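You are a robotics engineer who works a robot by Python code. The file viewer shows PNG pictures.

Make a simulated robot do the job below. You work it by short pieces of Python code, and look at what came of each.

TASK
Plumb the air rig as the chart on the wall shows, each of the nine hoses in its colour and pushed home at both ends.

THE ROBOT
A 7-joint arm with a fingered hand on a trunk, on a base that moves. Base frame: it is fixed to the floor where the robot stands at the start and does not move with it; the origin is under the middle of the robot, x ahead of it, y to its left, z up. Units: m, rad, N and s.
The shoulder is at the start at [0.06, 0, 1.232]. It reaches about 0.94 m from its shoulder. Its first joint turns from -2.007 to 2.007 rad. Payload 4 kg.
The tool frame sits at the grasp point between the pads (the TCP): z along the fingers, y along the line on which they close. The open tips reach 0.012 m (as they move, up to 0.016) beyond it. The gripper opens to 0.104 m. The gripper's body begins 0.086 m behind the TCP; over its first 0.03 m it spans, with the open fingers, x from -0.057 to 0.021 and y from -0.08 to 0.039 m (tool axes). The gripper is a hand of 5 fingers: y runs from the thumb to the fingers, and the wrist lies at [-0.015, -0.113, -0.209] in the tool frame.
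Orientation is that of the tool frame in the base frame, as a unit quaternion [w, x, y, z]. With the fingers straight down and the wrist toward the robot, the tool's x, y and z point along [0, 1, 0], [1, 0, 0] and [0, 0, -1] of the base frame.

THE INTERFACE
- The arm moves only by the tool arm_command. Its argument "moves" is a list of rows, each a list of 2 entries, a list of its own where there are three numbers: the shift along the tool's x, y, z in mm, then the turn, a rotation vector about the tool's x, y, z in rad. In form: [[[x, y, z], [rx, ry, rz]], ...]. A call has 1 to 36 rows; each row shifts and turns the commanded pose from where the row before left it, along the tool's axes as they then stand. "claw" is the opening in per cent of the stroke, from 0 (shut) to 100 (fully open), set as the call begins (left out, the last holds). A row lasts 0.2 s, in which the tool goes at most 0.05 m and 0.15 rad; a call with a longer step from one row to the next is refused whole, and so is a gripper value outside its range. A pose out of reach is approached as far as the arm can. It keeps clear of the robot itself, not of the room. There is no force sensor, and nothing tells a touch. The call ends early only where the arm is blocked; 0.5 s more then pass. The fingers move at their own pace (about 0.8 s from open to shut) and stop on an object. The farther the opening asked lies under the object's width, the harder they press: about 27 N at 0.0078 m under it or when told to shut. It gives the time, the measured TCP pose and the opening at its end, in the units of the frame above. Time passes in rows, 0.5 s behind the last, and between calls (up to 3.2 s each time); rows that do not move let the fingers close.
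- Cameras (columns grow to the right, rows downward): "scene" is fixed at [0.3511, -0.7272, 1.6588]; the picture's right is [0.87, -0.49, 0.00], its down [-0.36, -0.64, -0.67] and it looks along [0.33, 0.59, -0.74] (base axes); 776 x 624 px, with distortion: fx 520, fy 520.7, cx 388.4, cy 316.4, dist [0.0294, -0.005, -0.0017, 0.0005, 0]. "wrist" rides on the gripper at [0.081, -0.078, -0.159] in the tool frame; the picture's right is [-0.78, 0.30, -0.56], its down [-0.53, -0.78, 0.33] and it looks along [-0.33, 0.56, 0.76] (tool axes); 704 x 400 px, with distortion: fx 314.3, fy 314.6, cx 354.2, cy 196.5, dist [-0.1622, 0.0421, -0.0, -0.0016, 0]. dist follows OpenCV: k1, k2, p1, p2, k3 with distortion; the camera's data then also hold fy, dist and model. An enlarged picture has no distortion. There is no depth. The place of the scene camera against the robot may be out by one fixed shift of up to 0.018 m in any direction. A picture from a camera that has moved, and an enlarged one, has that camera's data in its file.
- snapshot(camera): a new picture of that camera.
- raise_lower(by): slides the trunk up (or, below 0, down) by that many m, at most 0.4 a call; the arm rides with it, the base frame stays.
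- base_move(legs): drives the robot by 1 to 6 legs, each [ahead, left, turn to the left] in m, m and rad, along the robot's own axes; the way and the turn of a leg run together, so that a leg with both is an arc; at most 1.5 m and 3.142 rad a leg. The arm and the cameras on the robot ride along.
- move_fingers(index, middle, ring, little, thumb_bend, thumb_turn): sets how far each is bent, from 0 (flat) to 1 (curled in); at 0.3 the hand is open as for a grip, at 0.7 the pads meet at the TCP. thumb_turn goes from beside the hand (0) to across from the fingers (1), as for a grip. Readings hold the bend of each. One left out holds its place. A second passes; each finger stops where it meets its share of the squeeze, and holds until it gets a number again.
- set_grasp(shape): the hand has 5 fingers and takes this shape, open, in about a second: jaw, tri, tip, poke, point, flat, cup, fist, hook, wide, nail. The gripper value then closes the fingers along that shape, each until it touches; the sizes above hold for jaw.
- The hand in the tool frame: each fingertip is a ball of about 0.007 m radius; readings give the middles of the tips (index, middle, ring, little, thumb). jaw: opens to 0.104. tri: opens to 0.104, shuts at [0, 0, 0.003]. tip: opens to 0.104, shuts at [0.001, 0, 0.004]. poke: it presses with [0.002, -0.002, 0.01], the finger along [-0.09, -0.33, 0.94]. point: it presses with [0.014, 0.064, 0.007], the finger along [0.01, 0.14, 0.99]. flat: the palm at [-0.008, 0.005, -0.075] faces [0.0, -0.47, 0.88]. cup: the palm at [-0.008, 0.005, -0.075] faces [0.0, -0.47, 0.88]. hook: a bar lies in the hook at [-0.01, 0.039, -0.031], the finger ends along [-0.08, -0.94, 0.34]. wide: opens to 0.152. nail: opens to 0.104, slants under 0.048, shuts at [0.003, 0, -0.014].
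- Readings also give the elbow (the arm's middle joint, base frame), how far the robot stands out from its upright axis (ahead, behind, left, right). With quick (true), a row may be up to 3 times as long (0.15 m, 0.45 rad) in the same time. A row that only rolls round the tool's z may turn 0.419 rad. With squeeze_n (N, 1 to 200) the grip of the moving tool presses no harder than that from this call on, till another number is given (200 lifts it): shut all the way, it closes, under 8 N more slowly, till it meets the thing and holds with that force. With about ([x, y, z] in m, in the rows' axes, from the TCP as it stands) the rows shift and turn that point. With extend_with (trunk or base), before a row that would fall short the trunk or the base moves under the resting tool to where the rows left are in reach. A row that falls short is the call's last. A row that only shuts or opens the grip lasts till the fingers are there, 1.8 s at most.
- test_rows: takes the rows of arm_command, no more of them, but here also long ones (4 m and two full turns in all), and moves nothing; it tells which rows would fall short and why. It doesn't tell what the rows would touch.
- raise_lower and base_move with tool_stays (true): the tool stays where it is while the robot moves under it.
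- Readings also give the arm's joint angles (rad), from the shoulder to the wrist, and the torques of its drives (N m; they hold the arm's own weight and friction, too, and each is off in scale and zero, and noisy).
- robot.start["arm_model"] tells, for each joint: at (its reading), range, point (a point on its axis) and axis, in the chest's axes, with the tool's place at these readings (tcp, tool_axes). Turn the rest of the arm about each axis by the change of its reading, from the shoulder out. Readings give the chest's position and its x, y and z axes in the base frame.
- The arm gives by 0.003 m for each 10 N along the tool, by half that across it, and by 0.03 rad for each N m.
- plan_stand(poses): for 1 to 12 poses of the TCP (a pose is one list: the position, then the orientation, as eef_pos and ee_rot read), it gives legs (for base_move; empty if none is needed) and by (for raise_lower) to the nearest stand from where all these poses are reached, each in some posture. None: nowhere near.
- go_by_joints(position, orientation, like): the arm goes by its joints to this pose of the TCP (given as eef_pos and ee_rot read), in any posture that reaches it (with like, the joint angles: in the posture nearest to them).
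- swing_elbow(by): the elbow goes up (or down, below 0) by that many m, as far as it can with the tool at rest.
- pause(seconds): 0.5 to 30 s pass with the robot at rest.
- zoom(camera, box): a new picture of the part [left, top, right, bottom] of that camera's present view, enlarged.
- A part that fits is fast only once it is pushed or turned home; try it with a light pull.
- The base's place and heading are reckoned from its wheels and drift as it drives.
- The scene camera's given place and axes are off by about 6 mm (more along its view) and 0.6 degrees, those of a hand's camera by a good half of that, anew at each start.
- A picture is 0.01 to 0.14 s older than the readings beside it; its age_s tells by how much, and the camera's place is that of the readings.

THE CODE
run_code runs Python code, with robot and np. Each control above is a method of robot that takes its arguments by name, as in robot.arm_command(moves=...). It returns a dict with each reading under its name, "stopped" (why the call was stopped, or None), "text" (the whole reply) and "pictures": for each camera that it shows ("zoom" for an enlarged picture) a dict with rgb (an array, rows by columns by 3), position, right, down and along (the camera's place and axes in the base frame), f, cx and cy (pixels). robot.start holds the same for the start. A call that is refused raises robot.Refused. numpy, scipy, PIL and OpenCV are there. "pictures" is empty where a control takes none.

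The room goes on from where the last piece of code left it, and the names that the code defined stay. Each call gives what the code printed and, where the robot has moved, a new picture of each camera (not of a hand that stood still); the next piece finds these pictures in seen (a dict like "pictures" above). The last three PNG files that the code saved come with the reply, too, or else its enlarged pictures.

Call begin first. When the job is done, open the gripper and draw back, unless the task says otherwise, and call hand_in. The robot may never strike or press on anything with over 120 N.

Request:
begin()

```text
The code runs in /workdir/runs/start0.
t: 0.0
eef_pos: [0.3599, -0.2879, 1.0929]
ee_rot: [0.0, 0.707, 0.707, 0.001]
opening: 0.1034
shape: jaw
bend: [0.3, 0.3, 0.3, 0.3, 0.3, 0.97]
fingertips: [[0.0061, 0.0585, 0.0032], [-0.011, 0.0592, 0.0043], [-0.0289, 0.0594, 0.0], [-0.0436, 0.0573, -0.0182], [0.0, -0.059, 0.002]]
joint angles: [1.644, 0.445, 0.731, 2.054, 0.592, 0.452, -1.517]
joint torques: [0.0, -9.98, 1.61, -5.6, 0.39, -0.15, 0.08]
elbow: [0.0478, -0.1488, 1.5499]
trunk travel left (down, up): [-0.812, 0.178]
robot x, y, heading: [-0.0035, 0.0029, -0.001]
stands out: [0.435, 0.276, 0.276, 0.351]
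chest position: [0.0004, -0.0015, 1.2325]
chest axes: [[1.0, 0.0, -0.0005], [0.0, 1.0, 0.0005], [0.0005, -0.0005, 1.0]]
at 0 s; pictures: scene, wrist
```

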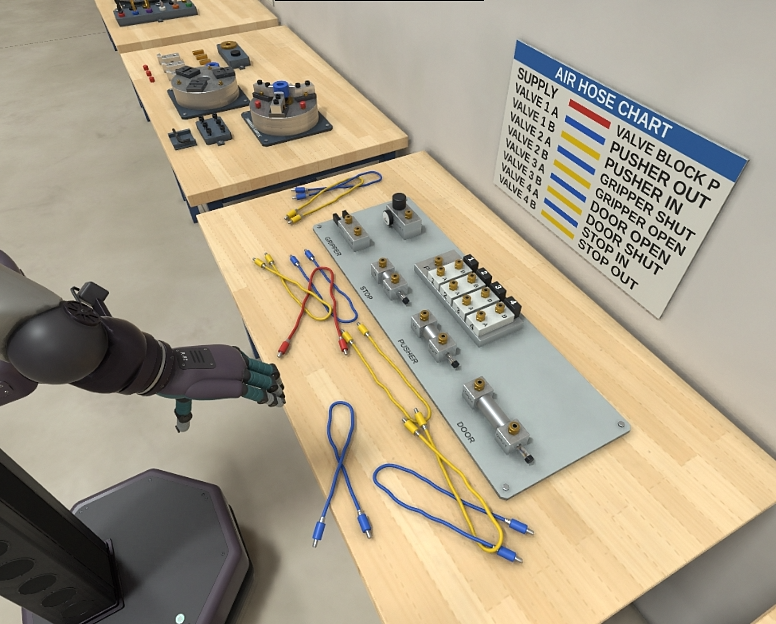

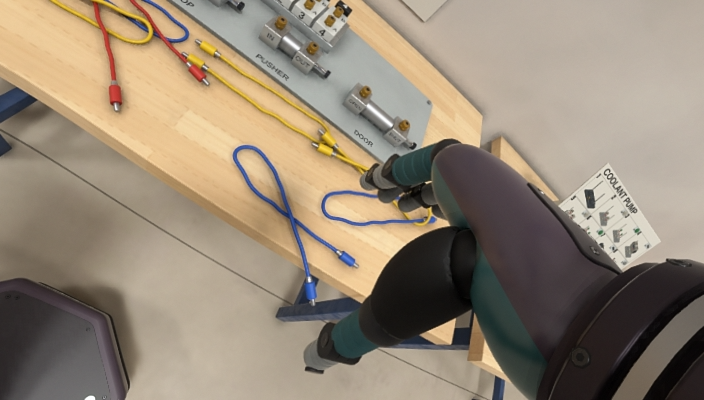

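```python
import numpy as np, cv2, time
from PIL import Image
print(robot.start.keys())
for k,v in robot.start.items():
    if k not in('pictures','text'): print(k,v)
for c,p in robot.start['pictures'].items():
    print(c,{k:v for k,v in p.items() if k!='rgb'})
r=robot.zoom(camera='scene',box=[480,20,776,330])
Image.fromarray(r['pictures']['zoom']['rgb']).save('z1.png')
print({k:(v if k!='rgb' else v.shape) for k,v in r['pictures']['zoom'].items()})
r=robot.zoom(camera='scene',box=[400,230,540,360])
Image.fromarray(r['pictures']['zoom']['rgb']).save('z2.png')
r=robot.zoom(camera='scene',box=[300,180,440,310])
Image.fromarray(r['pictures']['zoom']['rgb']).save('z3.png')
```

```text
dict_keys(['stopped', 'text', 't', 'eef_pos', 'ee_rot', 'opening', 'shape', 'bend', 'fingertips', 'joint angles', 'joint torques', 'elbow', 'trunk travel left (down, up)', 'robot x, y, heading', 'stands out', 'chest position', 'chest axes', 'pictures', 'arm_model'])
stopped None
t 0.0
eef_pos [0.3599, -0.2879, 1.0929]
ee_rot [0.0, 0.707, 0.707, 0.001]
opening 0.1034
shape jaw
bend [0.3, 0.3, 0.3, 0.3, 0.3, 0.97]
fingertips [[0.0061, 0.0585, 0.0032], [-0.011, 0.0592, 0.0043], [-0.0289, 0.0594, 0.0], [-0.0436, 0.0573, -0.0182], [0.0, -0.059, 0.002]]
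joint angles [1.644, 0.445, 0.731, 2.054, 0.592, 0.452, -1.517]
joint torques [0.0, -9.98, 1.61, -5.6, 0.39, -0.15, 0.08]
elbow [0.0478, -0.1488, 1.5499]
trunk travel left (down, up) [-0.812, 0.178]
robot x, y, heading [-0.0035, 0.0029, -0.001]
stands out [0.435, 0.276, 0.276, 0.351]
chest position [0.0004, -0.0015, 1.2325]
chest axes [[1.0, 0.0, -0.0005], [0.0, 1.0, 0.0005], [0.0005, -0.0005, 1.0]]
arm_model {'at': [1.64375, 0.44471, 0.73094, 2.05513, 0.59202, 0.45256, -1.51599], 'range': [[-1.95477, 1.95477], [-0.31416, 2.70526], [-2.56563, 2.56563], [0.03491, 2.6529], [-2.86234, 2.86234], [-2.00713, 2.00713], [-3.00197, 3.00197]], 'point': [[0.0595, 0.0005, -0.0999], [0.0594, 0.0006, 0.0001], [0.0561, -0.0444, 0.0949], [0.0483, -0.1494, 0.3162], [0.1111, -0.1984, 0.2374], [0.2446, -0.3024, 0.07], [0.2867, -0.3024, 0.0141]], 'axis': [[0.0005, -0.0005, -1.0], [0.9973, -0.0729, 0.0005], [-0.0318, -0.4286, 0.9029], [0.7864, 0.5469, 0.2872], [0.5607, -0.437, -0.7033], [0.7971, 0.0552, 0.6013], [0.6022, -0.0003, -0.7984]], 'slides': [False, False, False, False, False, False, False], 'tcp': [0.3581, -0.2874, -0.1392], 'tool_axes': [[-0.0001, 1.0, -0.0005], [1.0, 0.0001, 0.0005], [0.0005, -0.0005, -1.0]]}
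scene {'position': array([ 0.3511, -0.7272,  1.6588]), 'right': array([ 0.8707, -0.4919,  0.    ]), 'down': array([-0.3632, -0.6429, -0.6743]), 'along': array([ 0.3317,  0.5871, -0.7384]), 'f': 520.0, 'cx': 388.4, 'cy': 316.4, 'fy': 520.7, 'dist': array([ 0.0294, -0.005 , -0.0017,  0.0005,  0.    ]), 'model': 'radial', 'age_s': 0.061}
wrist {'position': array([ 0.2801, -0.2073,  1.2516]), 'right': array([ 0.2958, -0.7758,  0.5573]), 'down': array([-0.7767, -0.5349, -0.3325]), 'along': array([ 0.556 , -0.3345, -0.7608]), 'f': 314.3, 'cx': 354.2, 'cy': 196.5, 'fy': 314.6, 'dist': array([-0.1622,  0.0421, -0.    , -0.0016,  0.    ]), 'model': 'radial', 'age_s': 0.036}
{'position': array([ 0.3511, -0.7272,  1.6588]), 'right': array([ 0.8707, -0.4919,  0.    ]), 'down': array([-0.3632, -0.6429, -0.6743]), 'along': array([ 0.3317,  0.5871, -0.7384]), 'f': 1067.6, 'cx': -14.0, 'cy': 600.0, 'age_s': 0.061, 'rgb': (628, 776, 3)}
at 0 s; pictures: z1.png, z2.png, z3.png
```

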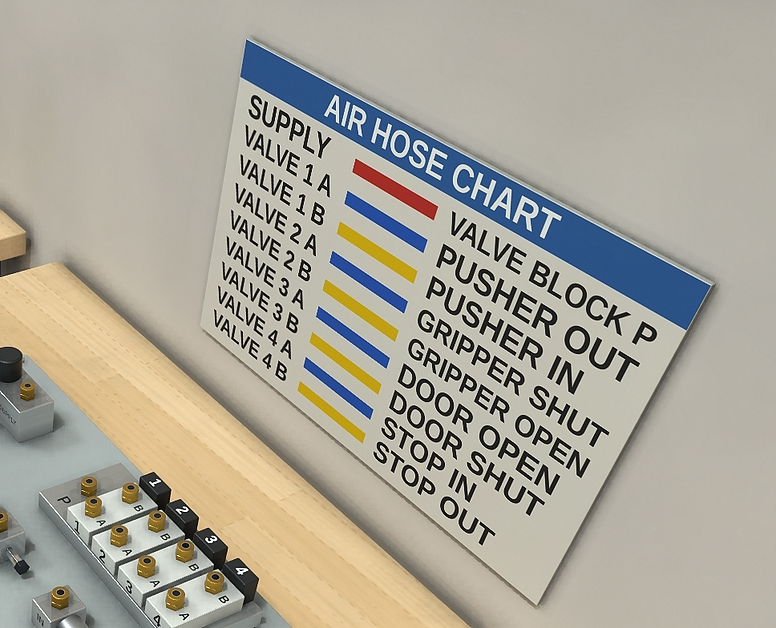

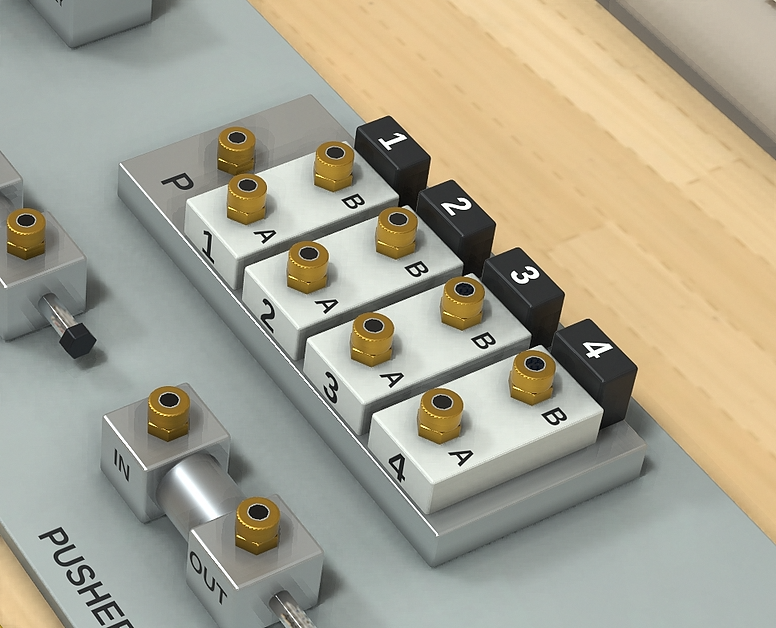

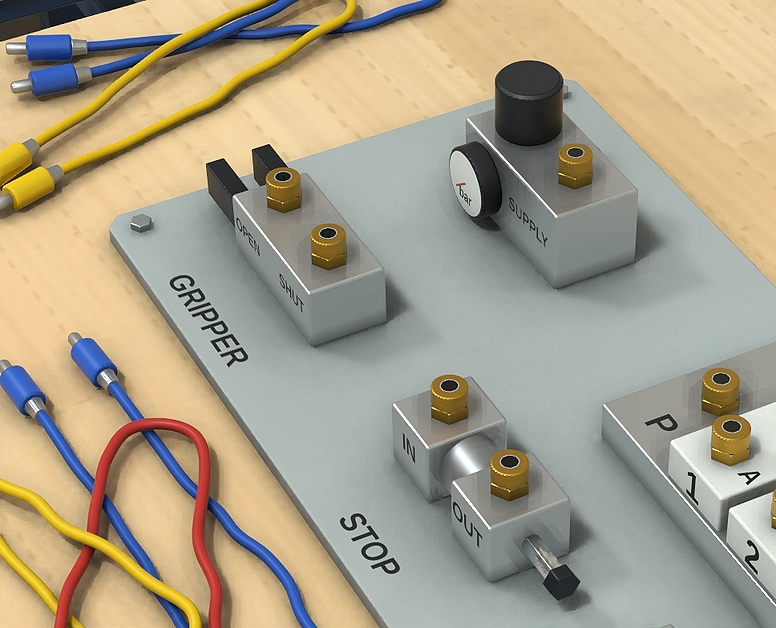

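```python
def zz(cam,box,name):
    r=robot.zoom(camera=cam,box=[int(b) for b in box])
    Image.fromarray(r['pictures']['zoom']['rgb']).save(name)
    return r['pictures']['zoom']
zz('scene',[440,360,560,480],'z1.png')
zz('scene',[290,370,550,580],'z2.png')
zz('scene',[230,160,440,380],'z3.png')
```

```text
at 0 s; pictures: z1.png, z2.png, z3.png
```

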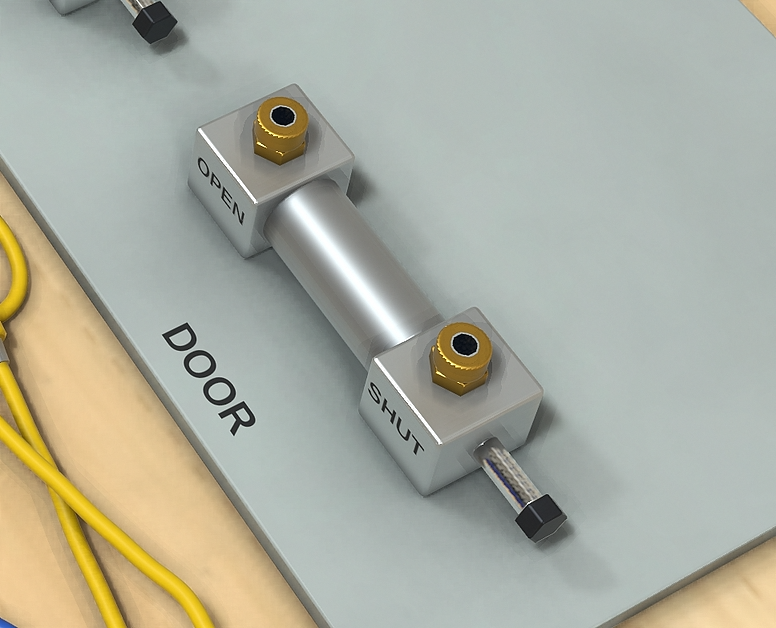

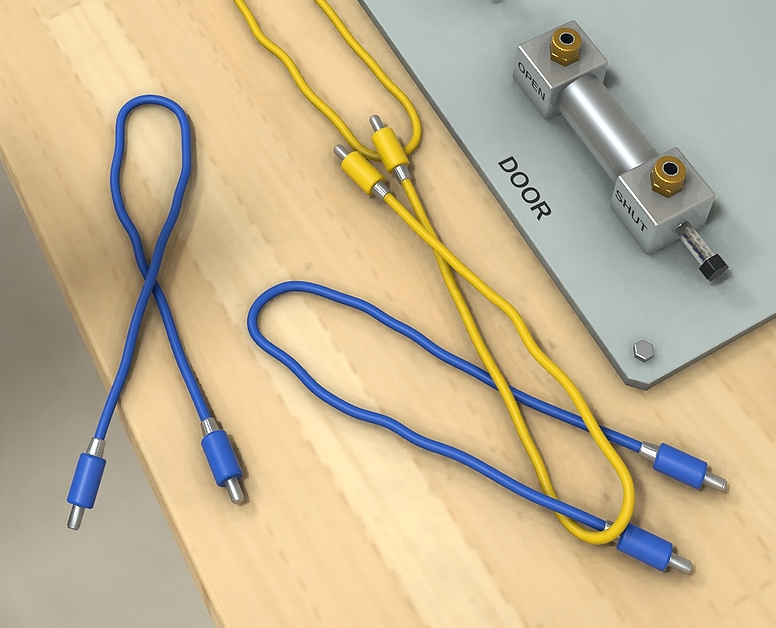

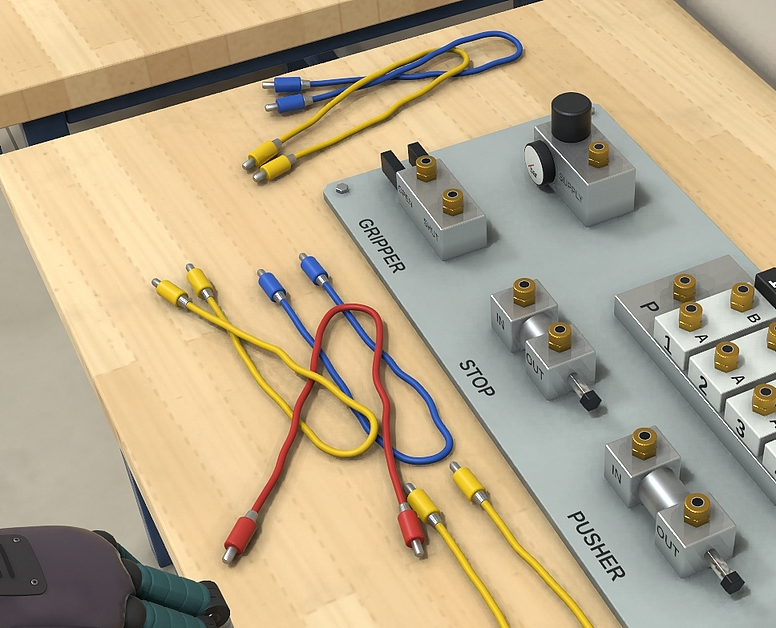

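```python
from scipy.spatial.transform import Rotation as Rot
np.set_printoptions(precision=4,suppress=True,linewidth=160)
def camR(p): 
    R=np.array([p['right'],p['down'],p['along']]).T
    U,S,Vt=np.linalg.svd(R); return U@Vt
def Kof(p): return np.array([[p['f'],0,p['cx']],[0,p.get('fy',p['f']),p['cy']],[0,0,1.]])
def ray(p,uv):
    d=p.get('dist',None)
    if d is None: n=np.array([(uv[0]-p['cx'])/p['f'],(uv[1]-p['cy'])/p.get('fy',p['f'])])
    else: n=cv2.undistortPointsIter(np.array([[uv]],float),Kof(p),np.array(d),None,None,(cv2.TERM_CRITERIA_COUNT|cv2.TERM_CRITERIA_EPS,100,1e-10))[0,0]
    v=camR(p)@np.array([n[0],n[1],1.]); return np.array(p['position'],float),v/np.linalg.norm(v)
def proj(p,X):
    X=np.atleast_2d(np.array(X,float)); Xc=(X-p['position'])@camR(p)
    d=p.get('dist',None); d=np.zeros(5) if d is None else np.array(d)
    uv,_=cv2.projectPoints(Xc,np.zeros(3),np.zeros(3),Kof(p),d); uv=uv[:,0]
    return uv[0] if len(uv)==1 else uv
def onz(p,uv,z):
    o,v=ray(p,uv); return o+v*(z-o[2])/v[2]
def tri(rays):
    A=np.zeros((3,3));b=np.zeros(3)
    for o,v in rays:
        M=np.eye(3)-np.outer(v,v);A+=M;b+=M@o
    X=np.linalg.solve(A,b)
    return X,[float(np.linalg.norm((np.eye(3)-np.outer(v,v))@(X-o))) for o,v in rays]
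S0=robot.start['pictures']['scene'];W0=robot.start['pictures']['wrist']
for n,a,b in [('door open',(480,382),(365,90)),('door shut',(514,426),(405,124)),('blue plug',(364,524),(347,259)),('red plug',(284,348),(115,95)),('pusher in',(425,315),(282,20))]:
    print(n,tri([ray(S0,a),ray(W0,b)]))
```

```text
door open (array([ 0.7787, -0.3184,  0.8696]), [0.0075393188259895594, 0.007539318825989718])
door shut (array([ 0.7728, -0.4242,  0.8733]), [0.00712148563506211, 0.007121485635062101])
blue plug (array([ 0.4788, -0.4281,  0.816 ]), [0.005407269453696149, 0.005407269453696481])
red plug (array([ 0.5058, -0.0085,  0.8051]), [0.00987305133354158, 0.009873051333541598])
pusher in (array([ 0.7805, -0.122 ,  0.8717]), [0.011418166876051988, 0.01141816687605204])
at 0 s; pictures: none, as the robot has not moved
```

```python
def topview(p,z,xr=(0.35,1.15),yr=(-0.8,0.7),res=0.0012,grid=0.1):
    xs=np.arange(xr[1],xr[0],-res);ys=np.arange(yr[1],yr[0],-res)
    X,Y=np.meshgrid(xs,ys,indexing='ij')
    P=np.stack([X.ravel(),Y.ravel(),np.full(X.size,z)],1)
    uv=proj(p,P).astype(np.float32).reshape(X.shape+(2,))
    im=cv2.remap(p['rgb'],uv[...,0],uv[...,1],cv2.INTER_CUBIC)
    for x in np.arange(np.ceil(xr[0]/grid)*grid,xr[1],grid):
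        r=int((xr[1]-x)/res);cv2.line(im,(0,r),(12,r),(255,0,255),1);cv2.putText(im,'%.2f'%x,(14,r+4),0,0.4,(255,0,255),1)
        for y in np.arange(np.ceil(yr[0]/grid)*grid,yr[1],grid):
            c=int((yr[1]-y)/res);cv2.drawMarker(im,(c,r),(255,0,255),cv2.MARKER_CROSS,5,1)
    for y in np.arange(np.ceil(yr[0]/grid)*grid,yr[1],grid):
        c=int((yr[1]-y)/res);cv2.line(im,(c,0),(c,12),(255,0,255),1);cv2.putText(im,'%.2f'%y,(c-15,24),0,0.4,(255,0,255),1)
    return im
Image.fromarray(topview(S0,0.81)).save('top.png')
import inspect
print([m for m in dir(robot) if not m.startswith('_')])
for sh in ['tip','nail','tri','jaw']:
    r=robot.set_grasp(shape=sh); print(sh,r['bend'],r['fingertips'],r['opening'])
```

```text
['Refused', 'start']
tip [0.31, 0.9, 0.92, 0.92, 0.3, 0.97] [[0.0001, 0.0582, 0.0038], [-0.0089, -0.0042, -0.042], [-0.0246, -0.0075, -0.0506], [-0.0358, -0.0092, -0.0561], [0.0, -0.059, 0.002]] 0.1035
nail [0.3, 0.93, 0.95, 0.96, 0.3, 0.97] [[-0.0001, 0.0579, 0.0019], [-0.0093, -0.0047, -0.0465], [-0.0252, -0.0076, -0.055], [-0.036, -0.0093, -0.0609], [0.0003, -0.0597, 0.0022]] 0.1039
tri [0.31, 0.35, 0.95, 0.96, 0.3, 0.97] [[0.008, 0.059, 0.0034], [-0.009, 0.052, 0.0041], [-0.0252, -0.0076, -0.055], [-0.0361, -0.0081, -0.0611], [-0.0011, -0.0597, 0.0024]] 0.0982
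jaw [0.31, 0.3, 0.34, 0.39, 0.3, 0.97] [[0.0064, 0.0601, 0.0029], [-0.0103, 0.0592, 0.0027], [-0.028, 0.0541, 0.0004], [-0.043, 0.0503, -0.0163], [0.0005, -0.0592, 0.0024]] 0.1016
at 4 s; pictures: scene, wrist, top.png
```

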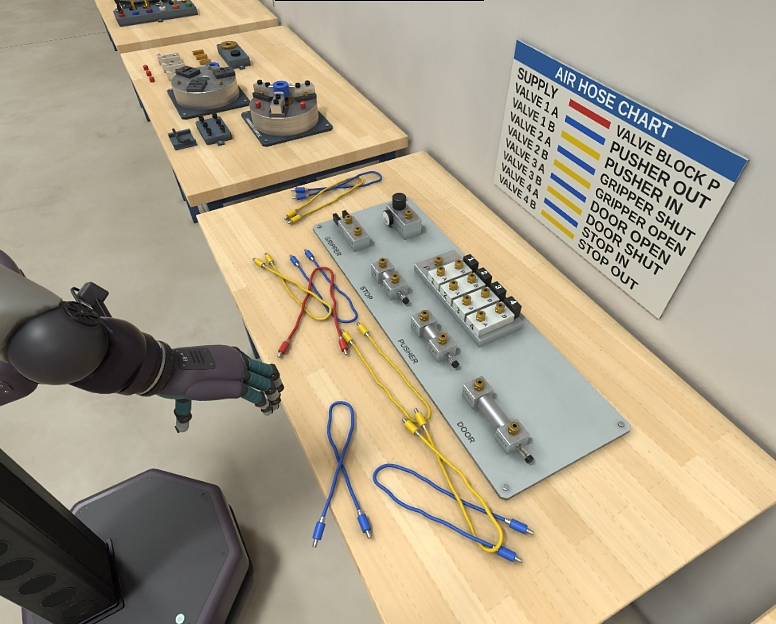

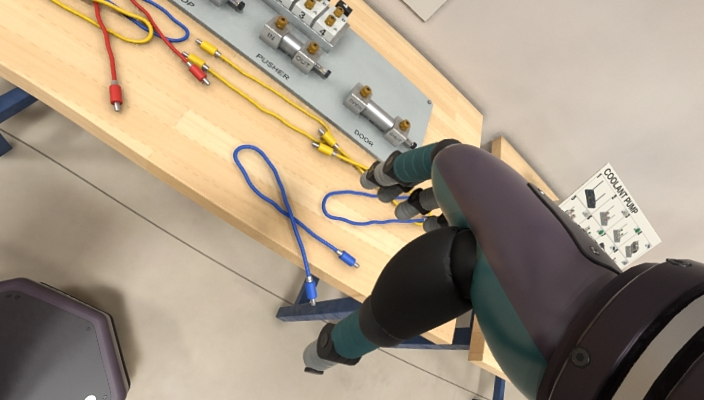

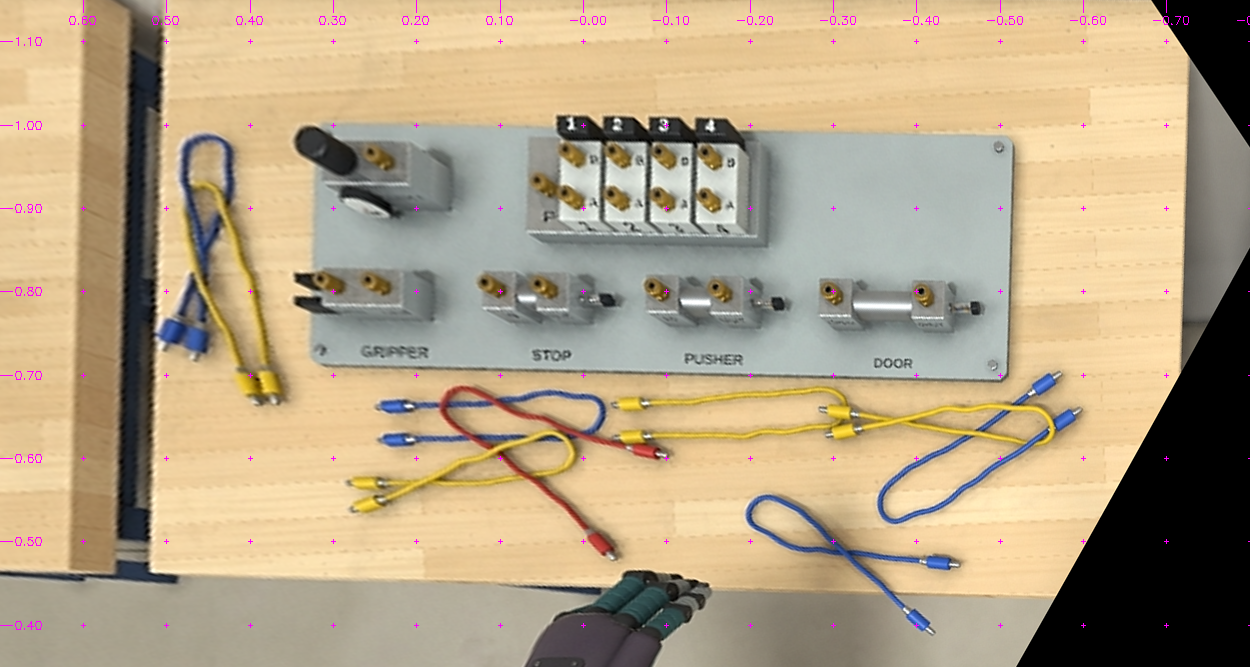

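```python
r=robot.set_grasp(shape='tip')
r=robot.arm_command(moves=[[[0,0,0],[0,0,0]]],claw=16)
print(r['text'])
print(r['pictures'].keys())
zz('wrist',[250,100,550,300],'z1.png')
zz('scene',[150,320,300,440],'z2.png')
```

```text
t: 6.9
eef_pos: [0.3595, -0.2879, 1.0925]
ee_rot: [-0.001, 0.707, 0.707, 0.001]
opening: 0.0156
shape: tip
bend: [0.63, 0.93, 0.95, 0.96, 0.64, 1.0]
fingertips: [[0.0001, 0.0156, 0.0038], [-0.0092, -0.0041, -0.0475], [-0.0245, -0.0073, -0.0547], [-0.0373, -0.0073, -0.0608], [-0.0005, -0.0156, 0.0028]]
joint angles: [1.644, 0.445, 0.731, 2.056, 0.592, 0.452, -1.517]
joint torques: [-0.02, -10.15, 1.53, -5.55, 0.34, -0.17, 0.07]
elbow: [0.0478, -0.1488, 1.5499]
joints allow a turn about the tool's z of: [0.698, -3.142]
trunk travel left (down, up): [-0.812, 0.178]
robot x, y, heading: [-0.0035, 0.0029, -0.001]
stands out: [0.401, 0.276, 0.276, 0.351]
chest position: [0.0003, -0.0015, 1.2325]
chest axes: [[1.0, 0.0, -0.0004], [0.0, 1.0, 0.0005], [0.0004, -0.0005, 1.0]]
dict_keys([])
at 7 s; pictures: scene, wrist, z1.png, z2.png
```

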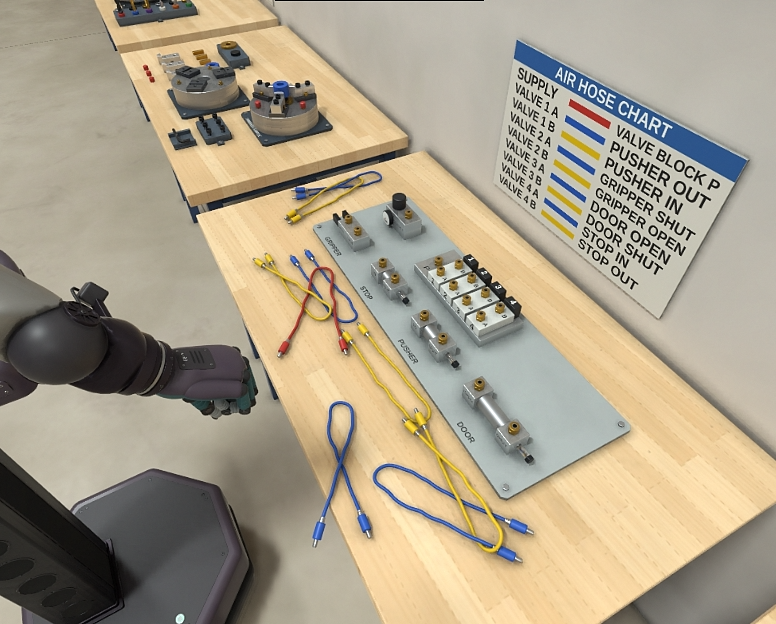

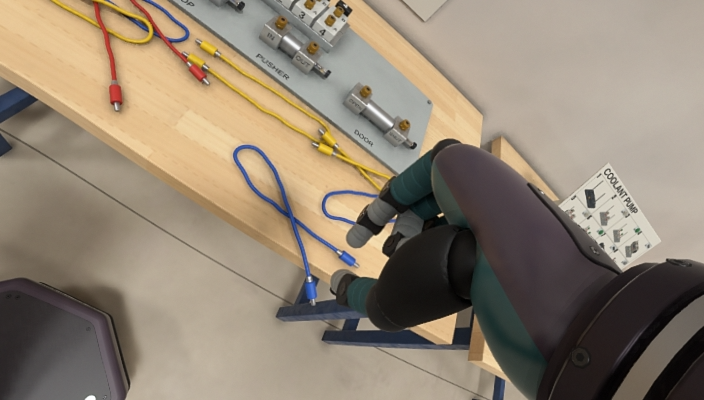

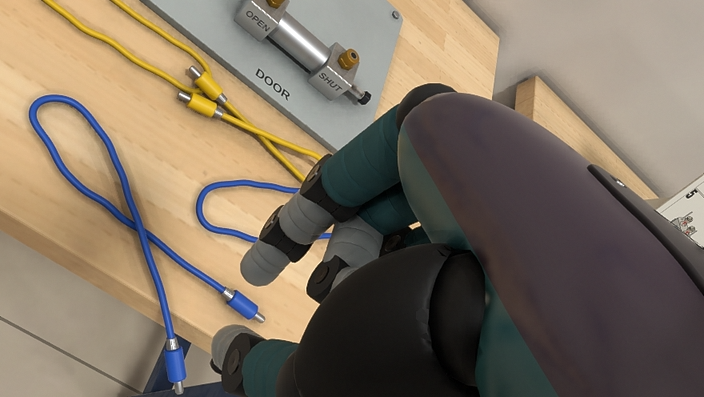

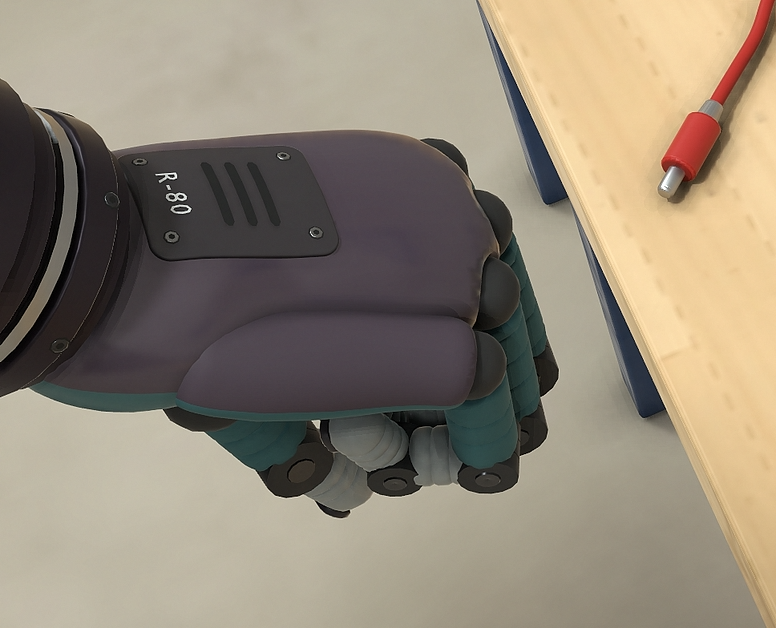

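```python
AM=robot.start['arm_model']
q_at=np.array(AM['at']);QR=np.array(AM['range']);PT=np.array(AM['point']);AX=np.array(AM['axis']);AX/=np.linalg.norm(AX,axis=1)[:,None]
T_tool0=np.eye(4);T_tool0[:3,:3]=np.array(AM['tool_axes']).T;T_tool0[:3,3]=AM['tcp']
def rodr(a,t):
    K=np.array([[0,-a[2],a[1]],[a[2],0,-a[0]],[-a[1],a[0],0]]);return np.eye(3)+np.sin(t)*K+(1-np.cos(t))*K@K
def fk(q,full=False):
    R=np.eye(3);t=np.zeros(3);pts=[];axs=[]
    for i in range(7):
        pts.append(R@PT[i]+t);axs.append(R@AX[i])
        Ri=rodr(AX[i],q[i]-q_at[i]);ti=PT[i]-Ri@PT[i]
        t=R@ti+t;R=R@Ri
    p=R@T_tool0[:3,3]+t;Rt=R@T_tool0[:3,:3]
    return (p,Rt,np.array(pts),np.array(axs)) if full else (p,Rt)
def q2R(q): return Rot.from_quat([q[1],q[2],q[3],q[0]]).as_matrix()
def R2q(R):
    q=Rot.from_matrix(R).as_quat();return [float(q[3]),float(q[0]),float(q[1]),float(q[2])]
ST={'r':r}
def upd(r):
    ST['r']=r
    if r.get('stopped'): print('STOPPED:',r['stopped'])
    return r
def pose(r=None):
    r=r or ST['r'];return np.array(r['eef_pos']),q2R(r['ee_rot'])
print(fk(r['joint angles'])[0]+r['chest position'],r['eef_pos'])
p0,R0=pose()
for i in range(3):
    r=upd(robot.arm_command(moves=[[[0,0,-10],[0,0,0]]]));print(r['eef_pos'],r['ee_rot'],r['t'])
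for i in range(4):
    r=upd(robot.arm_command(moves=[[[0,0,0],[0,0,0]]]));print(r['eef_pos'],r['ee_rot'],r['t'])
for i in range(4):
    r=upd(robot.arm_command(moves=[[[0.3,0,0],[0,0,0]]]));print(r['eef_pos'],r['ee_rot'],r['t'])
print(robot.test_rows(moves=[[[0,600,200],[0,0,0]]])['text'])
s=robot.snapshot(camera='wrist');print(s.keys(),{k:v for k,v in s['pictures']['wrist'].items() if k!='rgb'})
```

```text
[ 0.3582 -0.2887  1.093 ] [0.3595, -0.2879, 1.0925]
[0.3592, -0.2879, 1.1029] [0.0, 0.707, 0.707, 0.001] 7.6
[0.3582, -0.2885, 1.1125] [0.0, 0.707, 0.707, 0.001] 8.2
[0.3588, -0.2896, 1.1214] [-0.001, 0.707, 0.707, 0.0] 8.8
[0.3588, -0.2897, 1.1215] [-0.001, 0.707, 0.707, 0.0] 9.1
[0.3588, -0.2897, 1.1214] [-0.001, 0.707, 0.707, 0.0] 9.4
[0.3588, -0.2897, 1.1214] [-0.001, 0.707, 0.707, 0.001] 9.7
[0.3588, -0.2897, 1.1214] [-0.001, 0.707, 0.707, 0.001] 10.0
[0.3587, -0.2888, 1.1225] [-0.001, 0.707, 0.707, 0.0] 10.6
[0.3587, -0.2888, 1.1225] [-0.001, 0.707, 0.707, 0.001] 10.9
[0.36, -0.288, 1.1244] [-0.001, 0.707, 0.707, 0.0] 11.7
[0.3597, -0.2879, 1.1241] [-0.001, 0.707, 0.707, 0.0] 12.2
would fall short: row 1 (row 1: joint 4 at its end (1 is at the shoulder); short by 0.163 m and 0.0 rad; no clear posture reaches the last pose from here; it does with the base 0.3 m ahead and 0.0 to the left; with extend_with the robot looks for a place from which the rows are in reach)
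fingertips at the last pose, as now bent (base frame): [[0.974, -0.287, 0.919], [0.955, -0.296, 0.97], [0.952, -0.312, 0.978], [0.951, -0.324, 0.984], [0.943, -0.287, 0.92]]
dict_keys(['stopped', 'text', 'taken', 'pictures']) {'position': array([ 0.2809, -0.2052,  1.2815]), 'right': array([ 0.2974, -0.7763,  0.5558]), 'down': array([-0.777 , -0.5351, -0.3317]), 'along': array([ 0.5548, -0.3332, -0.7623]), 'f': 314.3, 'cx': 354.2, 'cy': 196.5, 'fy': 314.6, 'dist': array([-0.1622,  0.0421, -0.    , -0.0016,  0.    ]), 'model': 'radial', 'age_s': 0.045}
at 12 s; pictures: scene, wrist
```

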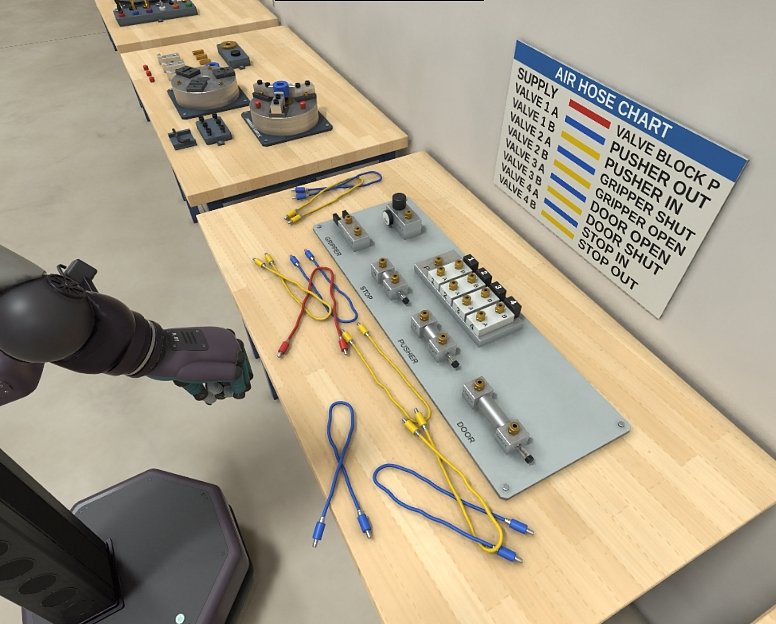

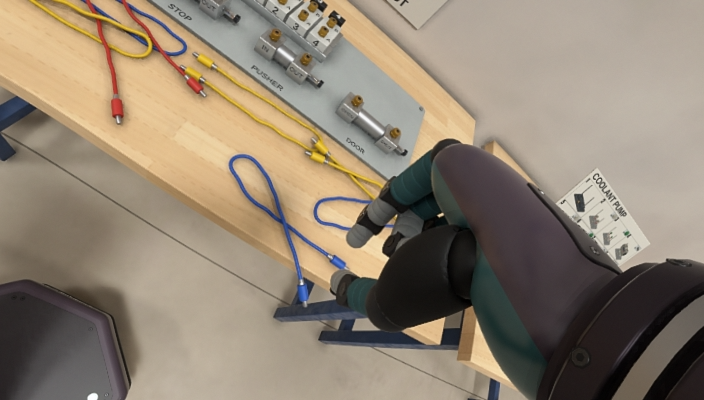

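```python
DOWN=np.array([0,0,-1.])
def azv(deg): return np.array([np.cos(np.radians(deg)),np.sin(np.radians(deg)),0.])
def R_ins(psi,a):
    a=np.radians(a);h=azv(psi)
    x=-np.sin(a)*DOWN+np.cos(a)*h;z=np.cos(a)*DOWN+np.sin(a)*h
    return np.array([x,np.cross(z,x),z]).T
def R_pick(phi,a):
    a=np.radians(a);d=azv(phi)
    x=-np.sin(a)*d+np.cos(a)*DOWN;z=np.cos(a)*d+np.sin(a)*DOWN
    return np.array([x,np.cross(z,x),z]).T
def chest(r=None):
    r=r or ST['r'];return np.array(r['chest position']),np.array(r['chest axes']).T
def ik(p,R,q0,cp=None,it=60,center=0.0):
    c,Rc=chest()
    if cp is not None: c=np.array(cp)
    p=Rc.T@(np.array(p)-c);R=Rc.T@R;q=np.array(q0,float)
    for k in range(it):
        pp,RR,pts,axs=fk(q,True)
        e=np.r_[p-pp,0.3*Rot.from_matrix(R@RR.T).as_rotvec()]
        J=np.r_[np.cross(axs,pp-pts).T,0.3*axs.T]
        Jp=J.T@np.linalg.inv(J@J.T+1e-4*np.eye(6))
        dq=Jp@e
        if center and k<it-10:
            m=QR.mean(1);w=(QR[:,1]-QR[:,0])/2;u=(q-m)/w
            dq+=(np.eye(7)-Jp@J)@(-center*u**5/w)
        elif np.linalg.norm(e)<1e-5: break
        s=np.abs(dq).max()
        if s>0.3:dq*=0.3/s
        q=np.clip(q+dq,QR[:,0],QR[:,1])
    pp,RR,pts,axs=fk(q,True)
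    err=np.linalg.norm(np.r_[p-pp,0.3*Rot.from_matrix(R@RR.T).as_rotvec()])
    return q,err,(Rc@pts[3]+c)
def margin(q): return float(np.minimum(q-QR[:,0],QR[:,1]-q).min())
def iks(p,R,cp=None,n=14,seed=0,minel=1.0):
    rs=np.random.RandomState(seed);out=[]
    for k in range(n):
        q0=ST['r']['joint angles'] if k==0 else rs.uniform(QR[:,0]*0.8,QR[:,1]*0.8)
        q,e,el=ik(p,R,q0,cp,center=0.5)
        if e<1e-3 and el[2]>minel and not any(np.abs(q-o[1]).max()<0.3 for o in out): out.append((margin(q),q,el))
    return sorted(out,key=lambda o:-o[0])
r=upd(robot.base_move(legs=[[0.16,0,0]]));print(r['text'])
```

```text
t: 14.0
eef_pos: [0.5193, -0.2846, 1.1231]
ee_rot: [-0.001, 0.706, 0.708, 0.0]
opening: 0.0162
shape: tip
bend: [0.63, 0.93, 0.95, 0.96, 0.64, 1.0]
fingertips: [[0.0001, 0.0156, 0.0038], [-0.0092, -0.0041, -0.0475], [-0.0245, -0.0073, -0.0547], [-0.0373, -0.0073, -0.0608], [-0.0005, -0.0156, 0.0028]]
joint angles: [1.651, 0.356, 0.733, 2.037, 0.595, 0.541, -1.466]
joint torques: [0.28, -9.28, 1.21, -6.27, 0.41, -0.19, 0.05]
elbow: [0.2104, -0.1227, 1.5588]
trunk travel left (down, up): [-0.812, 0.178]
robot x, y, heading: [0.1576, 0.0022, 0.003]
stands out: [0.402, 0.276, 0.276, 0.351]
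chest position: [0.1594, 0.0006, 1.2322]
chest axes: [[1.0, 0.0037, -0.0007], [-0.0037, 1.0, 0.0004], [0.0007, -0.0004, 1.0]]
at 14 s; pictures: scene, wrist
```

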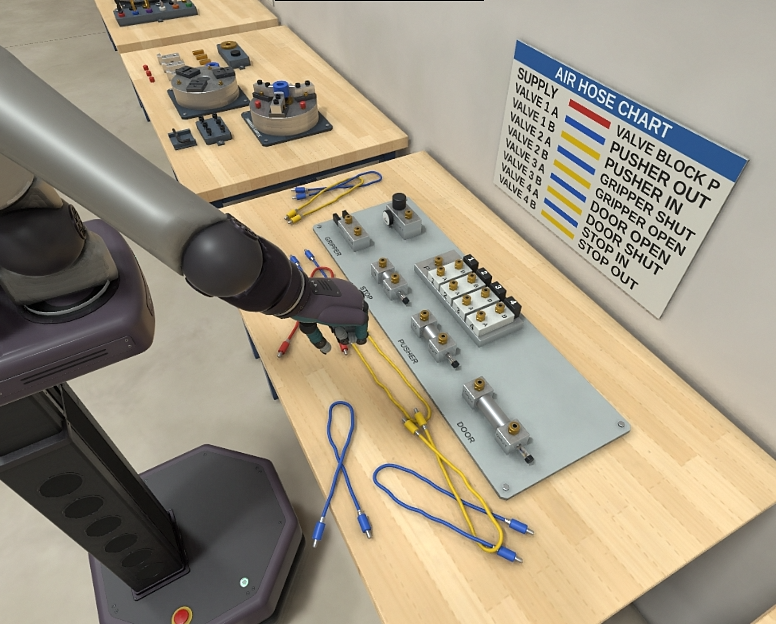

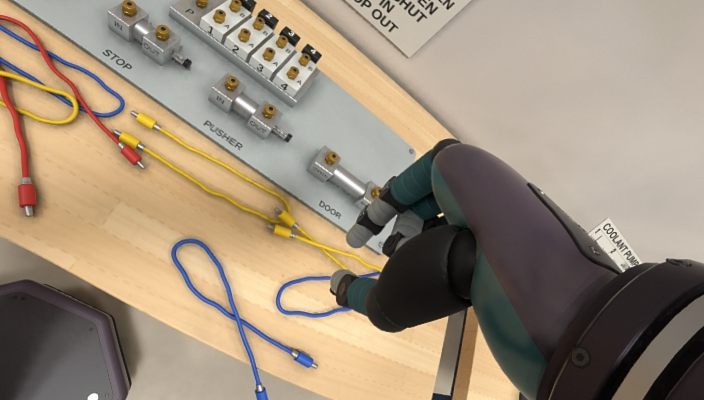

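```python
def mkrows(p0,R0,wps,step=0.03,rstep=0.1):
    rows=[];pc,Rc=np.array(p0,float),R0
    for wp in wps:
        p1,R1=wp[0],wp[1];st=wp[2] if len(wp)>2 else step
        p1=pc if p1 is None else np.array(p1,float);R1=Rc if R1 is None else R1
        rv=Rot.from_matrix(Rc.T@R1).as_rotvec()
        n=max(1,int(np.ceil(max(np.linalg.norm(p1-pc)/st,np.linalg.norm(rv)/rstep)-1e-9)))
        pa,Ra=pc,Rc
        for i in range(1,n+1):
            pb=pc+(p1-pc)*i/n;Rb=Rc@Rot.from_rotvec(rv*i/n).as_matrix()
            rows.append([[float(v) for v in Ra.T@(pb-pa)*1000],[float(v) for v in rv/n]])
            pa,Ra=pb,Rb
        pc,Rc=p1,R1
    return rows,pc,Rc
CMD={'p':None,'R':None}
def sync():
    CMD['p'],CMD['R']=pose()
def path(wps,step=0.03,rstep=0.1,test=True,quiet=False,**kw):
    rows,p1,R1=mkrows(CMD['p'],CMD['R'],wps,step,rstep)
    for i in range(0,len(rows),36):
        ch=rows[i:i+36]
        if test:
            t=robot.test_rows(moves=ch)['text']
            if 'fall short' in t and not t.startswith('no row'):
                print('TEST:',t.split('\n')[0]);
                if i>0: sync()
                raise RuntimeError('unreachable')
        r=upd(robot.arm_command(moves=ch,**kw))
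        if r['stopped']:
            print(r['text']);sync();raise RuntimeError('stopped')
    CMD['p'],CMD['R']=p1,R1
    pm,Rm=pose();e=pm-p1;er=Rot.from_matrix(Rm@R1.T).as_rotvec()
    if not quiet or np.linalg.norm(e)>0.004: print('at',pm,'err mm',np.round(e*1000,1),'rad',np.round(er,3),'open',r['opening'])
    return r
def move(p=None,R=None,**kw): return path([(p,R)],**kw)
def rel(d,**kw): return move(CMD['p']+np.array(d),None,**kw)
def snap(cam='wrist',name=None):
    p=robot.snapshot(camera=cam)['pictures'][cam]
    if name: Image.fromarray(p['rgb']).save(name)
    return p
sync()
print(robot.test_rows(moves=[[[0,10,0],[0,0,0]]]))
```

```text
{'stopped': None, 'text': 'every row is in reach\nfingertips at the last pose, as now bent (base frame): [[0.544, -0.284, 1.119], [0.525, -0.293, 1.17], [0.522, -0.309, 1.178], [0.521, -0.321, 1.184], [0.513, -0.284, 1.12]]', 'every row is in reach': '', 'fingertips at the last pose, as now bent (base frame)': [[0.544, -0.284, 1.119], [0.525, -0.293, 1.17], [0.522, -0.309, 1.178], [0.521, -0.321, 1.184], [0.513, -0.284, 1.12]], 'pictures': {}}
at 14 s; pictures: scene, wrist
```

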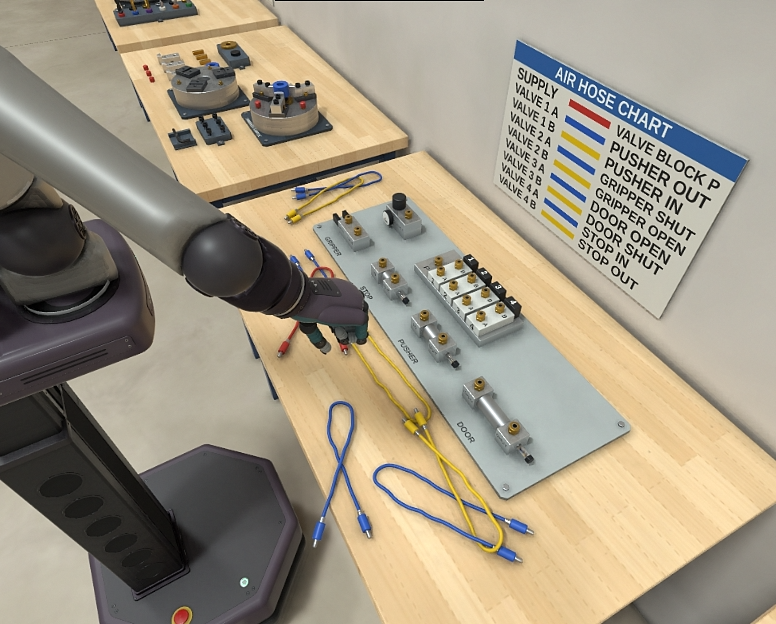

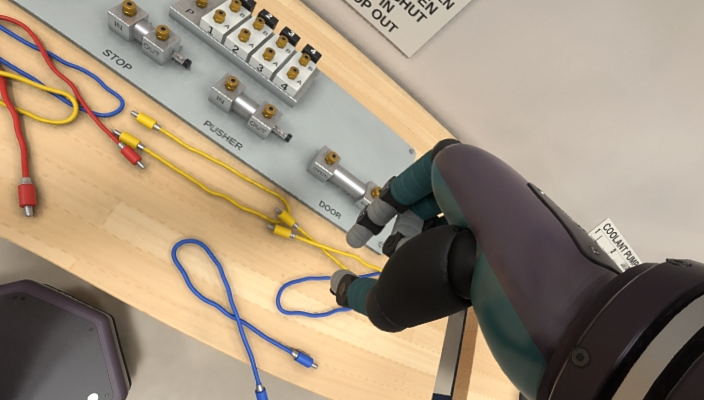

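```python
VIEWS=[]
def zoomat(cam,uv,w=None,name=None):
    W,H=(704,400) if cam=='wrist' else (776,624)
    w=w or W/6;h=w*H/W
    l=min(max(uv[0]-w/2,0),W-w);t=min(max(uv[1]-h/2,0),H-h)
    z=robot.zoom(camera=cam,box=[int(round(l)),int(round(t)),int(round(l+w)),int(round(t+h))])['pictures']['zoom']
    if name: Image.fromarray(z['rgb']).save(name)
    return z
r=move([0.75,-0.15,1.03],R_ins(60,20))
print(r['joint angles'])
t0=time.time();w=snap();t1=time.time()
z=zoomat('wrist',proj(w,[0.78,-0.122,0.872]),name='z1.png');print(time.time()-t1,t1-t0,{k:v for k,v in z.items() if k!='rgb'})
```

```text
at [ 0.7487 -0.1489  1.0313] err mm [-1.3  1.1  1.3] rad [ 0.    -0.003 -0.001] open 0.0162
[0.843, 0.747, 0.55, 1.852, 0.85, -0.094, -0.777]
1.009429931640625 1.2379567623138428 {'position': array([ 0.6901, -0.0929,  1.2084]), 'right': array([-0.2037, -0.9444,  0.2579]), 'down': array([-0.8661,  0.051 , -0.4972]), 'along': array([ 0.4564, -0.3246, -0.8284]), 'f': 1740.6, 'cx': 772.8, 'cy': -275.1, 'age_s': 0.049}
at 17 s; pictures: scene, wrist, z1.png
```

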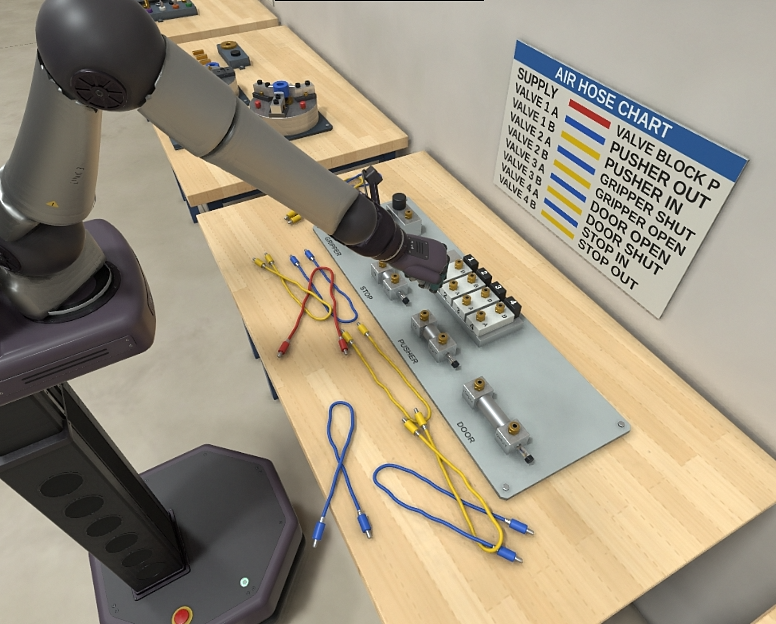

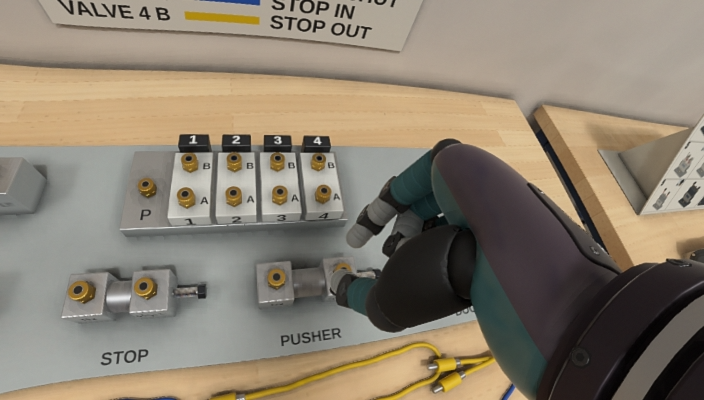

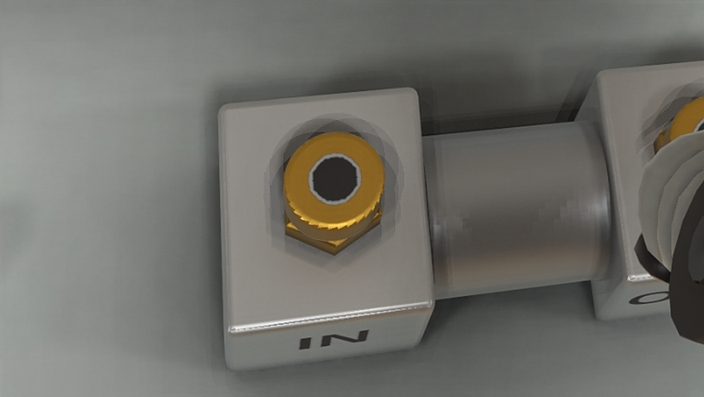

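```python
from scipy import ndimage as ndi
def find_holes(z,dbg=None):
    im=z['rgb'];hsv=cv2.cvtColor(cv2.GaussianBlur(im,(0,0),0.7),cv2.COLOR_RGB2HSV).astype(int)
    br=(hsv[...,0]>12)&(hsv[...,0]<30)&(hsv[...,1]>120)&(hsv[...,2]>60)
    holes=ndi.binary_fill_holes(br)&~br
    lab,n=ndi.label(holes);out=[]
    for i in range(1,n+1):
        m=lab==i;A=m.sum()
        if A<60: continue
        if np.median(hsv[...,2][m])>95: continue
        cs,_=cv2.findContours(m.astype(np.uint8),cv2.RETR_EXTERNAL,cv2.CHAIN_APPROX_NONE)
        if len(cs[0])<8: continue
        e=cv2.fitEllipse(cs[0]);Ae=np.pi*(e[1][0]+1)*(e[1][1]+1)/4
        if abs(A/Ae-1)>0.1 or e[1][0]/e[1][1]<0.3: continue
        yy,xx=np.nonzero(m);out.append((np.array([xx.mean(),yy.mean()]),e[1][1]+1,e[1][0]+1))
    return out
scn={'P':(439.5,258.5),'1A':(441.5,268.5),'1B':(459.5,262),'2A':(454.5,281.5),'2B':(472.5,275),'3A':(467,296.5),'3B':(485,289),'4A':(481,312),'4B':(498.5,304.5),
'SUP':(411,213),'GO':(349,216),'GS':(358,228),'SI':(383,260),'SO':(395.5,275.5),'PI':(425,313),'PO':(443,336),'DO':(480,382),'DS':(514.5,426)}
PORT={k:onz(S0,v,0.875) for k,v in scn.items()}
move([0.55,-0.3,1.10],R_ins(90,0),quiet=True)
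r=move([0.45,-0.35,1.12],R_ins(90,0),quiet=True)
SOBS={}
ims=[]
for k,v in scn.items():
    z=zoomat('scene',v,w=130)
    hs=find_holes(z);uv=proj(z,PORT[k])
    if hs:
        h=min(hs,key=lambda h:np.linalg.norm(h[0]-uv))
        print(k,h,np.linalg.norm(h[0]-uv))
        if np.linalg.norm(h[0]-uv)<25: SOBS[k]=(camR(z).T@ray(z,h[0])[1],z['f'],h[1])
    else: print(k,'none')
```

```text
P (array([386.0521, 313.2485]), 25.122426986694336, 16.71890926361084) 4.976090014725195
1A (array([387.0278, 312.5333]), 25.857654571533203, 17.913761138916016) 4.393768614563431
1B (array([388.1461, 310.8567]), 25.92469596862793, 17.32141876220703) 4.317592814709868
2A (array([379.2992, 319.3657]), 27.096031188964844, 18.569564819335938) 8.093487512180895
2B (array([382.3421, 315.4579]), 26.78133773803711, 18.245023727416992) 3.5686836729363307
3A (array([387.8178, 318.9206]), 28.04048728942871, 19.607141494750977) 5.063022497857867
3B (array([392.8354, 319.0145]), 27.559913635253906, 19.26296615600586) 6.407476262986669
4A (array([389.0406, 321.0684]), 28.944162368774414, 20.809768676757812) 6.8010496039142545
4B (array([396.4511, 318.5089]), 28.739473342895508, 20.10767364501953) 11.39193465431531
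SUP (array([373.8403, 304.635 ]), 23.588472366333008, 14.377591133117676) 16.39416618809577
GO (array([383.779 , 316.7528]), 23.36761474609375, 14.750332832336426) 5.295215497396018
GS (array([385.4216, 315.1359]), 24.16673469543457, 15.30733871459961) 3.0147407411458675
SI (array([385.8211, 312.9384]), 25.385709762573242, 17.286880493164062) 2.2521597252018455
SO (array([388.4049, 314.1413]), 26.344707489013672, 17.986900329589844) 2.797717284729104
PI (array([385.7756, 312.3444]), 28.141748428344727, 20.575515747070312) 2.8770469387405466
PO (array([388.5119, 313.6171]), 29.085004806518555, 22.258586883544922) 0.4233074148481636
DO (array([386.9435, 314.0722]), 32.026580810546875, 25.510196685791016) 1.8697136346099654
DS (array([385.9987, 312.6615]), 34.77217483520508, 28.52980613708496) 1.5829765349650176
at 22 s; pictures: scene, wrist, 060_zoom.png, 061_zoom.png, 062_zoom.png
```

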